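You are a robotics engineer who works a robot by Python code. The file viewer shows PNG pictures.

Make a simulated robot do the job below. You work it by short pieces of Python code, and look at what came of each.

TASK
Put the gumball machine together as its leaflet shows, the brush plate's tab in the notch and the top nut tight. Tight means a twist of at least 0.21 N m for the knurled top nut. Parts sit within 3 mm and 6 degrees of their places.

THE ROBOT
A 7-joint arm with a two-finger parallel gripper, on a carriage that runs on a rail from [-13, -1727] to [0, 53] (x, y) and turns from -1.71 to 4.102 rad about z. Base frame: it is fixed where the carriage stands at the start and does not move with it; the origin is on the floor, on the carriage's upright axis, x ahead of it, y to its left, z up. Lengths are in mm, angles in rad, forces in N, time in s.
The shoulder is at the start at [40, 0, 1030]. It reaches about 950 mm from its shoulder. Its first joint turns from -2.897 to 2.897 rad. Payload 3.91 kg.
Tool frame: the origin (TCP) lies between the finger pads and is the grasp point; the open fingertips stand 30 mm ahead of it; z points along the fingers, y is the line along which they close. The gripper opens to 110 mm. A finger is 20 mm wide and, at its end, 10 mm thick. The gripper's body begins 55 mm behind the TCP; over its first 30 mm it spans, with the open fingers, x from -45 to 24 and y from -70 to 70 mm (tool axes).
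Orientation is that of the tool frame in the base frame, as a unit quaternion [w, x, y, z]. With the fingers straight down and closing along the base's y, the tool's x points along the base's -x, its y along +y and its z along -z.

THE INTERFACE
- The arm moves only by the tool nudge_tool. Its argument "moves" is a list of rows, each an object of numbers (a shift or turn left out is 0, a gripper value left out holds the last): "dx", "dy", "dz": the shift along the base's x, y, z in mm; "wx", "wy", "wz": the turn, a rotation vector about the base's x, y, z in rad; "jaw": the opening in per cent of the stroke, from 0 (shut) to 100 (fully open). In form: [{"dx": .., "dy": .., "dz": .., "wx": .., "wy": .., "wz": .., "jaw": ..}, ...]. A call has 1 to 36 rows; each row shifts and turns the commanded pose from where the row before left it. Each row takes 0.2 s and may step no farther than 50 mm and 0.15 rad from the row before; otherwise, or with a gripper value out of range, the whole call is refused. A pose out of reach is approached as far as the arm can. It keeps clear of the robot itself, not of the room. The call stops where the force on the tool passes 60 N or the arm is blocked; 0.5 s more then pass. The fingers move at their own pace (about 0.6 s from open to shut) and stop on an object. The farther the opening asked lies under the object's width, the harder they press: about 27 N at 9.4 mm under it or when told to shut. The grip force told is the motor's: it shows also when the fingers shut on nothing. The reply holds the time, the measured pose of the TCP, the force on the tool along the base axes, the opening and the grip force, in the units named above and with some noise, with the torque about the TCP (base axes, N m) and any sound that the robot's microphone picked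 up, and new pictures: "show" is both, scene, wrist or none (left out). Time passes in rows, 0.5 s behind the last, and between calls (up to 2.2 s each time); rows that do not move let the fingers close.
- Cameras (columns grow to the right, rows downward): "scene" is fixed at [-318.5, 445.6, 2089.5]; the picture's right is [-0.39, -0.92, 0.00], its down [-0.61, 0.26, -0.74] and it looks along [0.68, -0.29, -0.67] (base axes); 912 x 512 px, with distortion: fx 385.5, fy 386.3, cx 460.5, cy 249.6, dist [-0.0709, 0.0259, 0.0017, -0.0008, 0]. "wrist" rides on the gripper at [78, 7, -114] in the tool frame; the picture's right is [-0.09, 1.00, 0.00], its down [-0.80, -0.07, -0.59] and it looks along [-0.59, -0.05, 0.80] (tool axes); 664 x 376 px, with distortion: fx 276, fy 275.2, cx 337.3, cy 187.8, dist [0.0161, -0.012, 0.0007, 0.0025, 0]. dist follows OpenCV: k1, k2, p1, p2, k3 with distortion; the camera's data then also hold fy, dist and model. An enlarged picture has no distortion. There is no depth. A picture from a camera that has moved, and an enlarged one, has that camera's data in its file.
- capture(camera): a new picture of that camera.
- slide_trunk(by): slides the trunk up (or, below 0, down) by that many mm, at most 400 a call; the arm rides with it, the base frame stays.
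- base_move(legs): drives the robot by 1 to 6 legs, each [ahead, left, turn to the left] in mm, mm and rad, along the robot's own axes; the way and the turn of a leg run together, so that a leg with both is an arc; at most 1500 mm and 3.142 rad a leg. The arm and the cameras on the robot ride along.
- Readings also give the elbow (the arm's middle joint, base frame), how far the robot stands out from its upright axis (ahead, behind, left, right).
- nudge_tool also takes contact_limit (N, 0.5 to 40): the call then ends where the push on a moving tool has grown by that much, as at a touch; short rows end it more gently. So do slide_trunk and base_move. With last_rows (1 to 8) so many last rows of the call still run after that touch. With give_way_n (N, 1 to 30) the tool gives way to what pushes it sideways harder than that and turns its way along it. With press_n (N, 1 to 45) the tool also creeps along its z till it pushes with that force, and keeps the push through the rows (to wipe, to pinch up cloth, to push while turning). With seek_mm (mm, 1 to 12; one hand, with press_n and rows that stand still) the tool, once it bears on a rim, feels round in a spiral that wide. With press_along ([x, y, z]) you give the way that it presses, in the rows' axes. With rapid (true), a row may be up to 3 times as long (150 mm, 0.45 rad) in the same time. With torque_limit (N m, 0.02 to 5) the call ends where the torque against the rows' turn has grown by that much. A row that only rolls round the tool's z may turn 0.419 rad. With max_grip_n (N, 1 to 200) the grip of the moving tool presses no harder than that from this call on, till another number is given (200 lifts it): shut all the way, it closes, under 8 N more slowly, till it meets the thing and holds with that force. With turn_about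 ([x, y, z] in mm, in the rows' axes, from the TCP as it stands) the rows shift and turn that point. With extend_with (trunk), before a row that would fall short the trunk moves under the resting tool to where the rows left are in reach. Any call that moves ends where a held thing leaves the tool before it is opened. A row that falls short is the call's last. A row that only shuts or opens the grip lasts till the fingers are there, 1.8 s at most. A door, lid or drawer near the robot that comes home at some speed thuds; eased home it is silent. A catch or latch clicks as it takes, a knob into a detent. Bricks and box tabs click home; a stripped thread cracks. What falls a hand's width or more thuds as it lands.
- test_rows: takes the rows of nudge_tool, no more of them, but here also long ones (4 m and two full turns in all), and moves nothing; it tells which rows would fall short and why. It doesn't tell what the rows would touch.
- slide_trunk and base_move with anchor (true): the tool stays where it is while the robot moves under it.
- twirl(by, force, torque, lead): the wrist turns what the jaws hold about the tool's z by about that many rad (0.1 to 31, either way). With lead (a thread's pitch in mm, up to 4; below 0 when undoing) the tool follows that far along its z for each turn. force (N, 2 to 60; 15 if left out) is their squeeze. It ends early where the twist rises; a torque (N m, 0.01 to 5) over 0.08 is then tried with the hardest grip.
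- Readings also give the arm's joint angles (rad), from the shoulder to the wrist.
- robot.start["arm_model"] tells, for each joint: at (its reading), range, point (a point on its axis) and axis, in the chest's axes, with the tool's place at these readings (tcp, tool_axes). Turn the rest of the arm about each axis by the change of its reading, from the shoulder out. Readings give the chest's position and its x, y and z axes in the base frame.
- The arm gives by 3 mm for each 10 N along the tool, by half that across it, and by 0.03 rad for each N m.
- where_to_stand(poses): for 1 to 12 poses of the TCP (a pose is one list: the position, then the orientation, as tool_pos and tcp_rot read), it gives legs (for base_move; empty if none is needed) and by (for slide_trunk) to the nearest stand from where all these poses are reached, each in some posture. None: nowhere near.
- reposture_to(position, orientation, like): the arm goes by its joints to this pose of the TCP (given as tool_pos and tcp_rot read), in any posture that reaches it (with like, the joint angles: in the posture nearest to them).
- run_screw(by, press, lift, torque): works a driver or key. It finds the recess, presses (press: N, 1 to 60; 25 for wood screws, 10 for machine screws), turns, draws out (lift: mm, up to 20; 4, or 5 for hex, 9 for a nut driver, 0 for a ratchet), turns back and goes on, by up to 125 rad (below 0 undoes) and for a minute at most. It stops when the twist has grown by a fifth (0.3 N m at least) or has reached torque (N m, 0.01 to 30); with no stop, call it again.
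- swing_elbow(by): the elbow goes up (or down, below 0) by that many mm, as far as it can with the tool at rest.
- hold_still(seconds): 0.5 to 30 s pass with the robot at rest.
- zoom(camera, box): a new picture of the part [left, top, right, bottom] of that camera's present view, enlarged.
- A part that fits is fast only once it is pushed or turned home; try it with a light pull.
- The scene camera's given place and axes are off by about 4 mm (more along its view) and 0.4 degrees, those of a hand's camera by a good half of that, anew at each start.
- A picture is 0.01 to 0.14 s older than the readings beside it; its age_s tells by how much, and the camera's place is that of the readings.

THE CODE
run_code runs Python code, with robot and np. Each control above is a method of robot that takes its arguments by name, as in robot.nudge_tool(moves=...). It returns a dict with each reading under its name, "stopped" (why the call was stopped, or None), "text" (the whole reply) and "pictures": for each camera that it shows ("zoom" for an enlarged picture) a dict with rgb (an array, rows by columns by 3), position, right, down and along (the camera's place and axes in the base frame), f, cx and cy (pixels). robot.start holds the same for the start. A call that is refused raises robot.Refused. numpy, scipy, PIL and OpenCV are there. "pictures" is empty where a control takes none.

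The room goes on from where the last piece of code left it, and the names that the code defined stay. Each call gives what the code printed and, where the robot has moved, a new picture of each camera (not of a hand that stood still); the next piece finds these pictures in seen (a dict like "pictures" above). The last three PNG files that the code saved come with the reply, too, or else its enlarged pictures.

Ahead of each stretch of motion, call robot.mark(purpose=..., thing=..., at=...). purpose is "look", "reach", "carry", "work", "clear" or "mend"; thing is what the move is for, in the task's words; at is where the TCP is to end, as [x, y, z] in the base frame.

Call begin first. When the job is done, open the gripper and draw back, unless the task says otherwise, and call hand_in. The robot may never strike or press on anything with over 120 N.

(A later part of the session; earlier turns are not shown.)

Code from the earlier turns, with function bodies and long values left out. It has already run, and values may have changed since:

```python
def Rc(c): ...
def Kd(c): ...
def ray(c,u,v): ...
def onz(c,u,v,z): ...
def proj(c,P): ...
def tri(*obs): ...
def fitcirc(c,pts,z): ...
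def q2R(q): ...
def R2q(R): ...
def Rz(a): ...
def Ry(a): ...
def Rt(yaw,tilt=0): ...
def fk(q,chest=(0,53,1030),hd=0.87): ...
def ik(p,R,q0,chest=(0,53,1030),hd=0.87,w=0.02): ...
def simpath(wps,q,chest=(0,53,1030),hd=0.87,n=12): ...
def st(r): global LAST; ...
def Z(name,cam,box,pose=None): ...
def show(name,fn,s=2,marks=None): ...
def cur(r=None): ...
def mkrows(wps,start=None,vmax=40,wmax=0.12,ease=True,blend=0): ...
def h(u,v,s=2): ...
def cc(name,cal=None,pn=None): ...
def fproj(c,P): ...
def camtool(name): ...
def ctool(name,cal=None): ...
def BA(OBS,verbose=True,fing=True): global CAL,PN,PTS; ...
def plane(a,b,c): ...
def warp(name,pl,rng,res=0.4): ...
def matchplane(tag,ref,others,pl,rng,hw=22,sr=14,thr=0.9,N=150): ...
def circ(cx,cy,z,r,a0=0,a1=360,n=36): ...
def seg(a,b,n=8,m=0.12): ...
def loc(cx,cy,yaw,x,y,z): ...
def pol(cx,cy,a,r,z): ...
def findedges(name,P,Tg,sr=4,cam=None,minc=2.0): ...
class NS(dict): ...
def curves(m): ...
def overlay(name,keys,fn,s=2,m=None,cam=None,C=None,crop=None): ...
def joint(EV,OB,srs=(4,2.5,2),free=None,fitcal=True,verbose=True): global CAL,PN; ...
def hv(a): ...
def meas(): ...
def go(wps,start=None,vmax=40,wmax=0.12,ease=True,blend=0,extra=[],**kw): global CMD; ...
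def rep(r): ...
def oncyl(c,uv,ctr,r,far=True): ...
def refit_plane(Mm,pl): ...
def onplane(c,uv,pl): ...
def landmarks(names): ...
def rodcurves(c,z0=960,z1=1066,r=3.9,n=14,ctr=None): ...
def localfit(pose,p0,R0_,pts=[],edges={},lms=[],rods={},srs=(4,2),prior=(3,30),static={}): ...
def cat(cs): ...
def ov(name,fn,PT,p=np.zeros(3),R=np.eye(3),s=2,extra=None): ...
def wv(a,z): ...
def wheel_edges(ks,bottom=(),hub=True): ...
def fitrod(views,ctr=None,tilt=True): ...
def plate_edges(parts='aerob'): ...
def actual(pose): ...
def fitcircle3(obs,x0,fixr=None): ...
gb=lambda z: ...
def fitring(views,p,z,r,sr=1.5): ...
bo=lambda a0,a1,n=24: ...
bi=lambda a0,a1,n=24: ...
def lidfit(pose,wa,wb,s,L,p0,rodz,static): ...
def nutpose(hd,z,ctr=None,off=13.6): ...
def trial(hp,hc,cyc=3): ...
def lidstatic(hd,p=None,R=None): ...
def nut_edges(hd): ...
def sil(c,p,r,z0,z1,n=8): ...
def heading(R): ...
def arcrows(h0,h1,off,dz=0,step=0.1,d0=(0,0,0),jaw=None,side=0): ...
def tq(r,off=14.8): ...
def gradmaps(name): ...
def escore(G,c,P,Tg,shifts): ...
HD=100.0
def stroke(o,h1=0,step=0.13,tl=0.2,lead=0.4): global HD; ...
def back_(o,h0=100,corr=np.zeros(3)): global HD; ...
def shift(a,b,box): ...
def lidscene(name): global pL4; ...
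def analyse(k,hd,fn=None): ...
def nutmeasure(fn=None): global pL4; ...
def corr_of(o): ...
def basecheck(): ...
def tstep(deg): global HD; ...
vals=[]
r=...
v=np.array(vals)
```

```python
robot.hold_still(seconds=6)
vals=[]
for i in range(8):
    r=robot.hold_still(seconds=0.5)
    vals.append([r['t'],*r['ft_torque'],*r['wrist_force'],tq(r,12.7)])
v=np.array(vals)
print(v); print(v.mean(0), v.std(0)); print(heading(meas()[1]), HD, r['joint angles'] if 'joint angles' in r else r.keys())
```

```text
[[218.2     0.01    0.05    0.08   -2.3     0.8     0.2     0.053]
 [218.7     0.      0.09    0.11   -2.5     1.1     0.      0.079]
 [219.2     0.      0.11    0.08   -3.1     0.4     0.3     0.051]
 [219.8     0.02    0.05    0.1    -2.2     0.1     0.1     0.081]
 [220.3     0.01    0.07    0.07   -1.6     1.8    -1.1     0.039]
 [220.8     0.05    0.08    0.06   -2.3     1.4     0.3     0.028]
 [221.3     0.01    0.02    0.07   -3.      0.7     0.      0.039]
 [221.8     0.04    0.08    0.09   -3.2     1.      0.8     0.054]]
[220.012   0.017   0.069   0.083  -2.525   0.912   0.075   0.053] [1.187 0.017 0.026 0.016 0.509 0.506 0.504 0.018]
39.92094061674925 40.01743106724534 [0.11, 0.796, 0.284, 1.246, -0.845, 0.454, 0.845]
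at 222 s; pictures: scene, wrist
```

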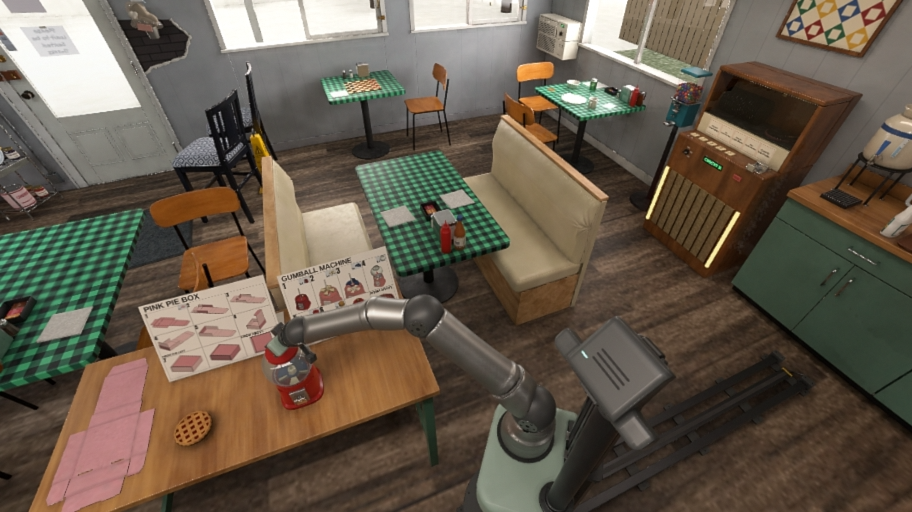

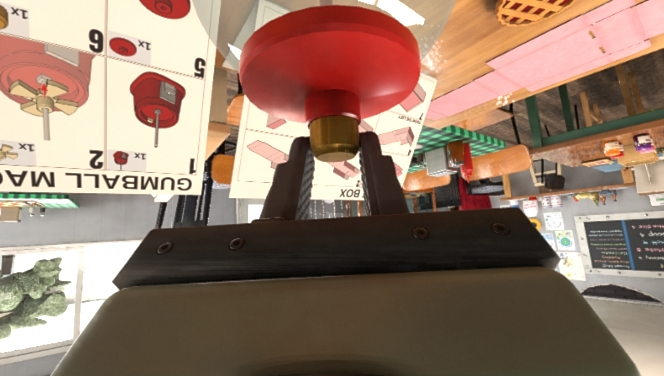

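```python
rows=arcrows(HD,HD-8,12.7,dz=-8*0.0035,step=0.05)
tr=robot.test_rows(moves=rows); print(tr['text'])
p,R=meas()
end=np.array([524.75,697.8,p[2]])-12.7*hv(HD-8)
print(end)
if 'short' not in tr['text'].lower() or 'no row' in tr['text'].lower() or 'none' in tr['text'].lower():
    robot.mark(purpose='work',thing='top nut',at=[float(x) for x in end])
    t,r=tstep(8)
    print(r['text'])
    r2=robot.hold_still(seconds=0.5); print(tq(r2,12.7), r2['ft_torque'])
```

```text
every row is in reach
[ 513.982  691.067 1102.694]
t 223.6 cmd hd 32.0 meas 32.9 F [-1.5, 0.1, 1.3] T [-0.01, 0.04, 0.35] twist 0.339 w 26.7 None (-0.88, -0.2, 0.96) []
t: 223.6
tool_pos: [515.2, 691.2, 1101.9]
tcp_rot: [0.366, -0.258, 0.887, 0.11]
wrist_force: [-1.5, 0.1, 1.3]
ft_torque: [-0.01, 0.04, 0.35]
grip_width: 26.7
gripper_force: 27.1
joint angles: [0.023, 0.805, 0.19, 1.211, -0.857, 0.522, 0.997]
elbow: [218.5, 317.6, 1365.3]
joints allow a turn about the tool's z of: [3.142, -4.189]
trunk travel left (down, up): [-573.0, 17.0]
robot x, y, heading: [-1.0, 58.6, 0.881]
stands out: [850.0, 1618.0, 286.0, 1354.0]
chest position: [0.1, 56.8, 1127.4]
chest axes: [[0.6392, 0.769, 0.0001], [-0.769, 0.6392, -0.0001], [-0.0001, 0.0, 1.0]]
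0.31671559870653115 [0.05, 0.04, 0.33]
at 224 s; pictures: scene, wrist, 496_zoom.png
```

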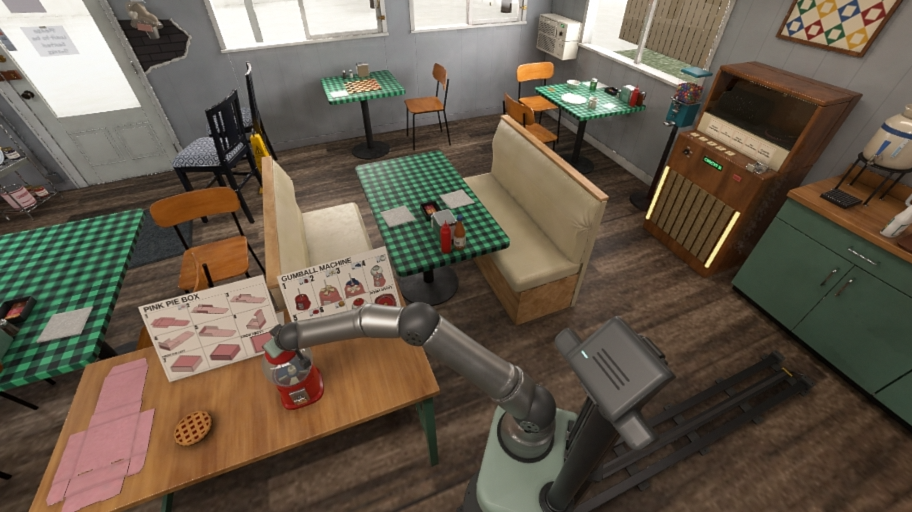

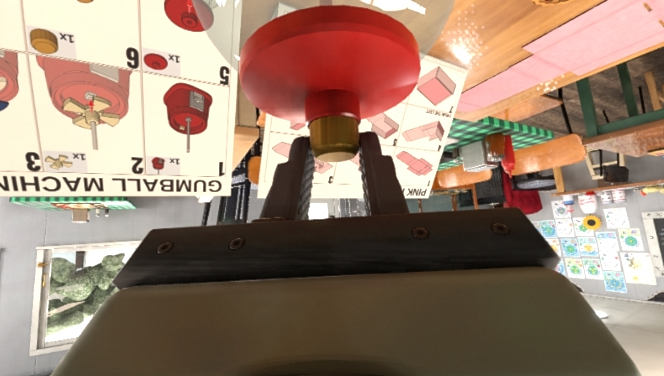

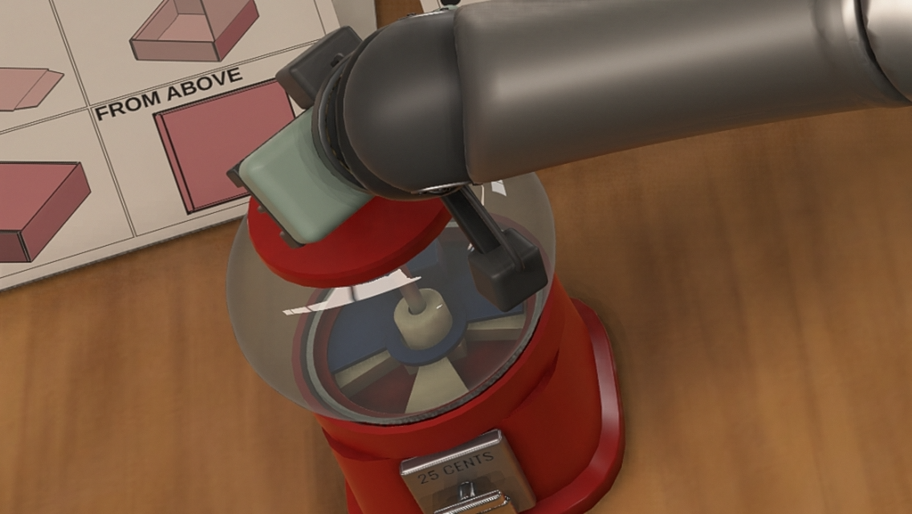

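```python
p,R=meas(); back=p-120*R[:,2]
rows=[{'jaw':45}]+mkrows([(back,R,110)],(p,R),vmax=30)
print(robot.test_rows(moves=rows)['text'])
robot.mark(purpose='clear',thing='top nut',at=[float(x) for x in back])
r=robot.nudge_tool(moves=rows); print(r['text'])
vals=[]
for i in range(4):
    r=robot.hold_still(seconds=0.5); vals.append([*r['ft_torque'],*r['wrist_force']])
print('free-air zero',np.mean(vals,0))
print(basecheck())
Z('sF','scene',[255,320,340,415]); show('sF','a.png',1.5)
w=robot.zoom(camera='wrist',box=[200,0,470,153])
from PIL import Image
Image.fromarray(w['pictures']['zoom']['rgb']).save('b.png')
w=robot.zoom(camera='scene',box=[272,240,412,345])
Image.fromarray(w['pictures']['zoom']['rgb']).save('c.png')
```

```text
every row is in reach
t: 226.2
tool_pos: [444.4, 645.7, 1187.3]
tcp_rot: [0.367, -0.252, 0.889, 0.109]
wrist_force: [-0.7, 1.0, -0.7]
ft_torque: [0.01, -0.01, 0.01]
grip_width: 110.0
gripper_force: 0.0
joint angles: [-0.01, 0.515, 0.19, 1.47, -0.817, 0.574, 1.035]
elbow: [157.7, 263.2, 1439.4]
joints allow a turn about the tool's z of: [3.316, -4.189]
trunk travel left (down, up): [-573.0, 17.0]
robot x, y, heading: [-1.0, 58.6, 0.881]
stands out: [783.0, 1618.0, 285.0, 1354.0]
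chest position: [0.2, 56.8, 1127.4]
chest axes: [[0.6392, 0.769, 0.0], [-0.769, 0.6392, 0.0], [0.0, 0.0, 1.0]]
free-air zero [ 0.015  0.013  0.003 -0.375 -0.05  -0.225]
{'coin': (-0.87, -0.19, 0.96), 'hub': (0.03, 0.27, 0.99), 'foot': (-0.11, 0.33, 0.94)}
at 228 s; pictures: scene, wrist, a.png, b.png, c.png
```

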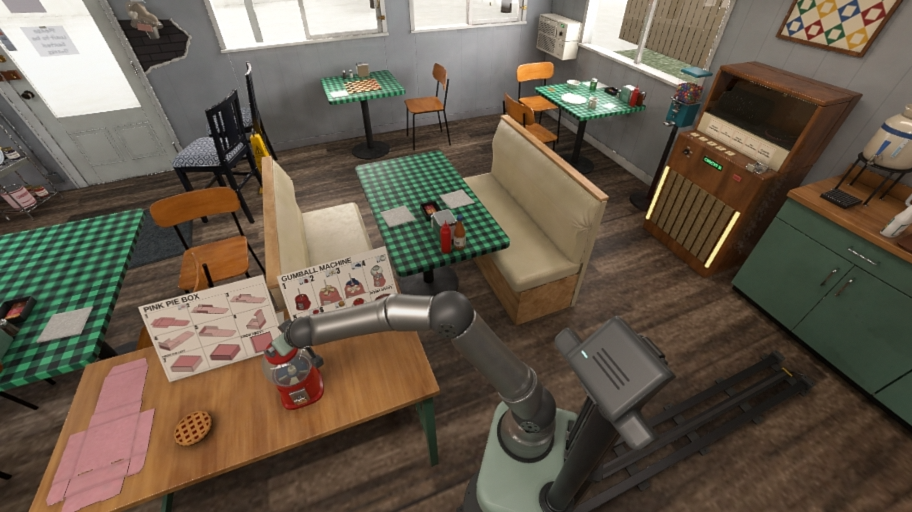

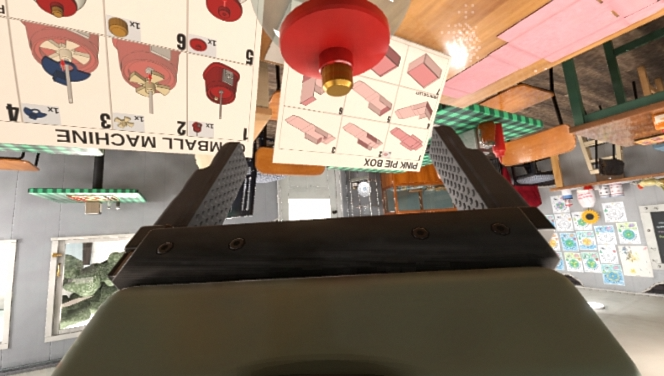

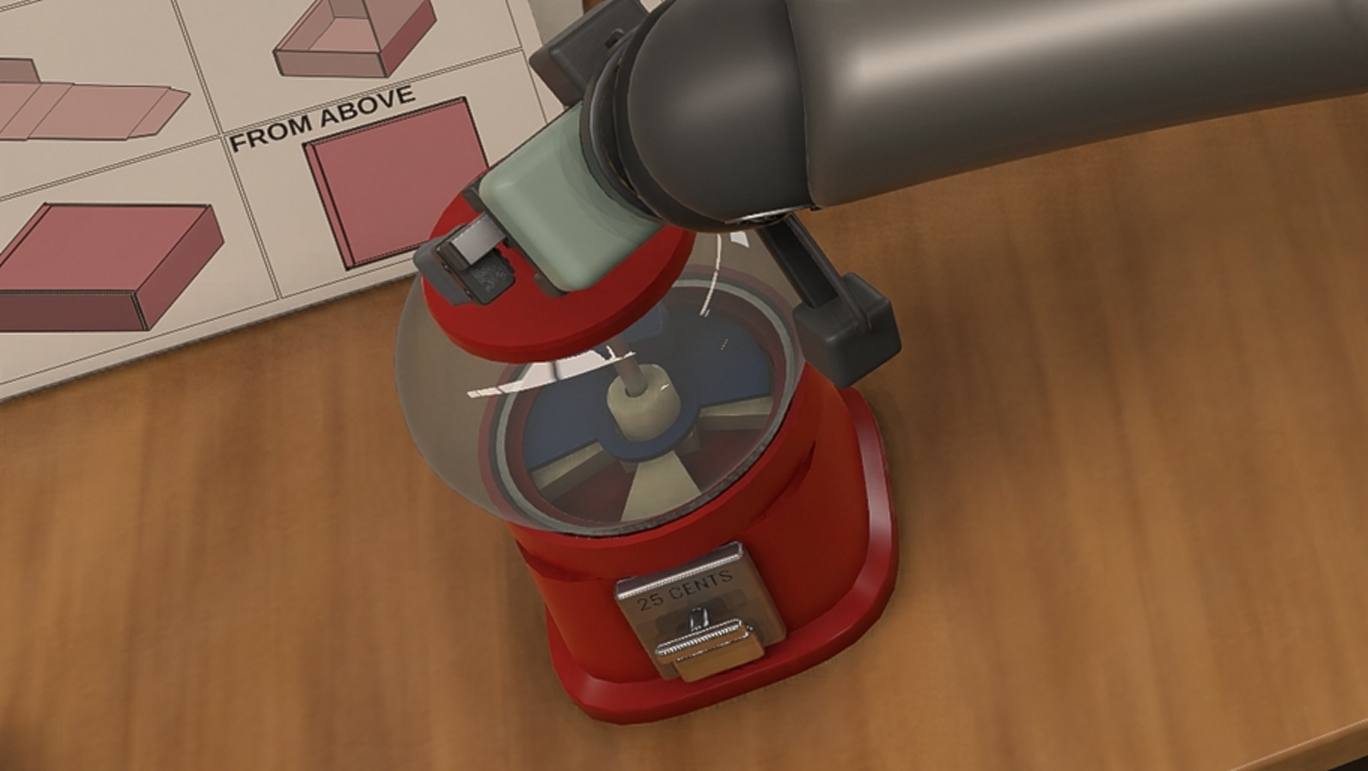

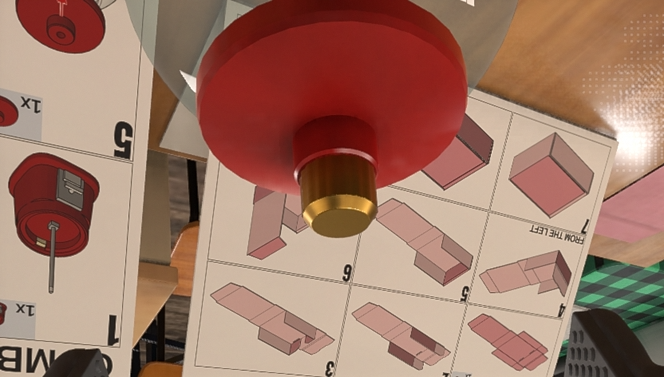

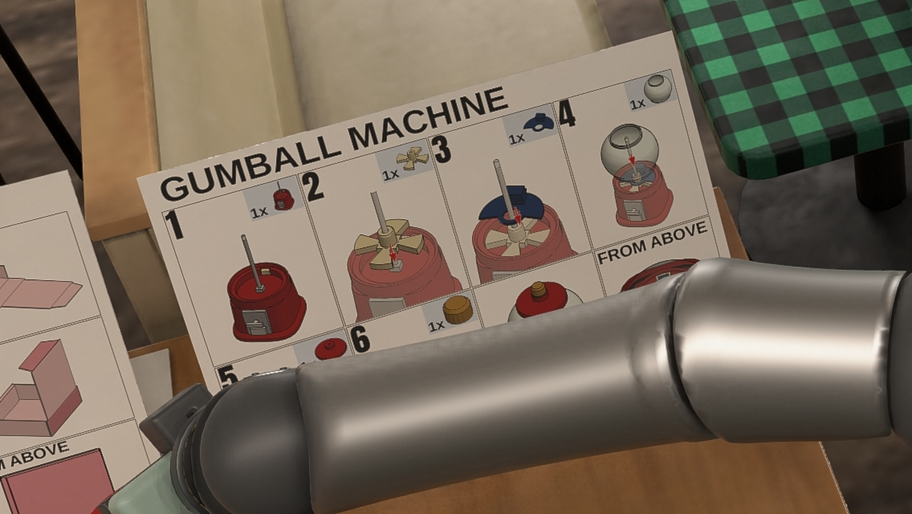

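Request:
hand_in()

```text
Handed in.
```

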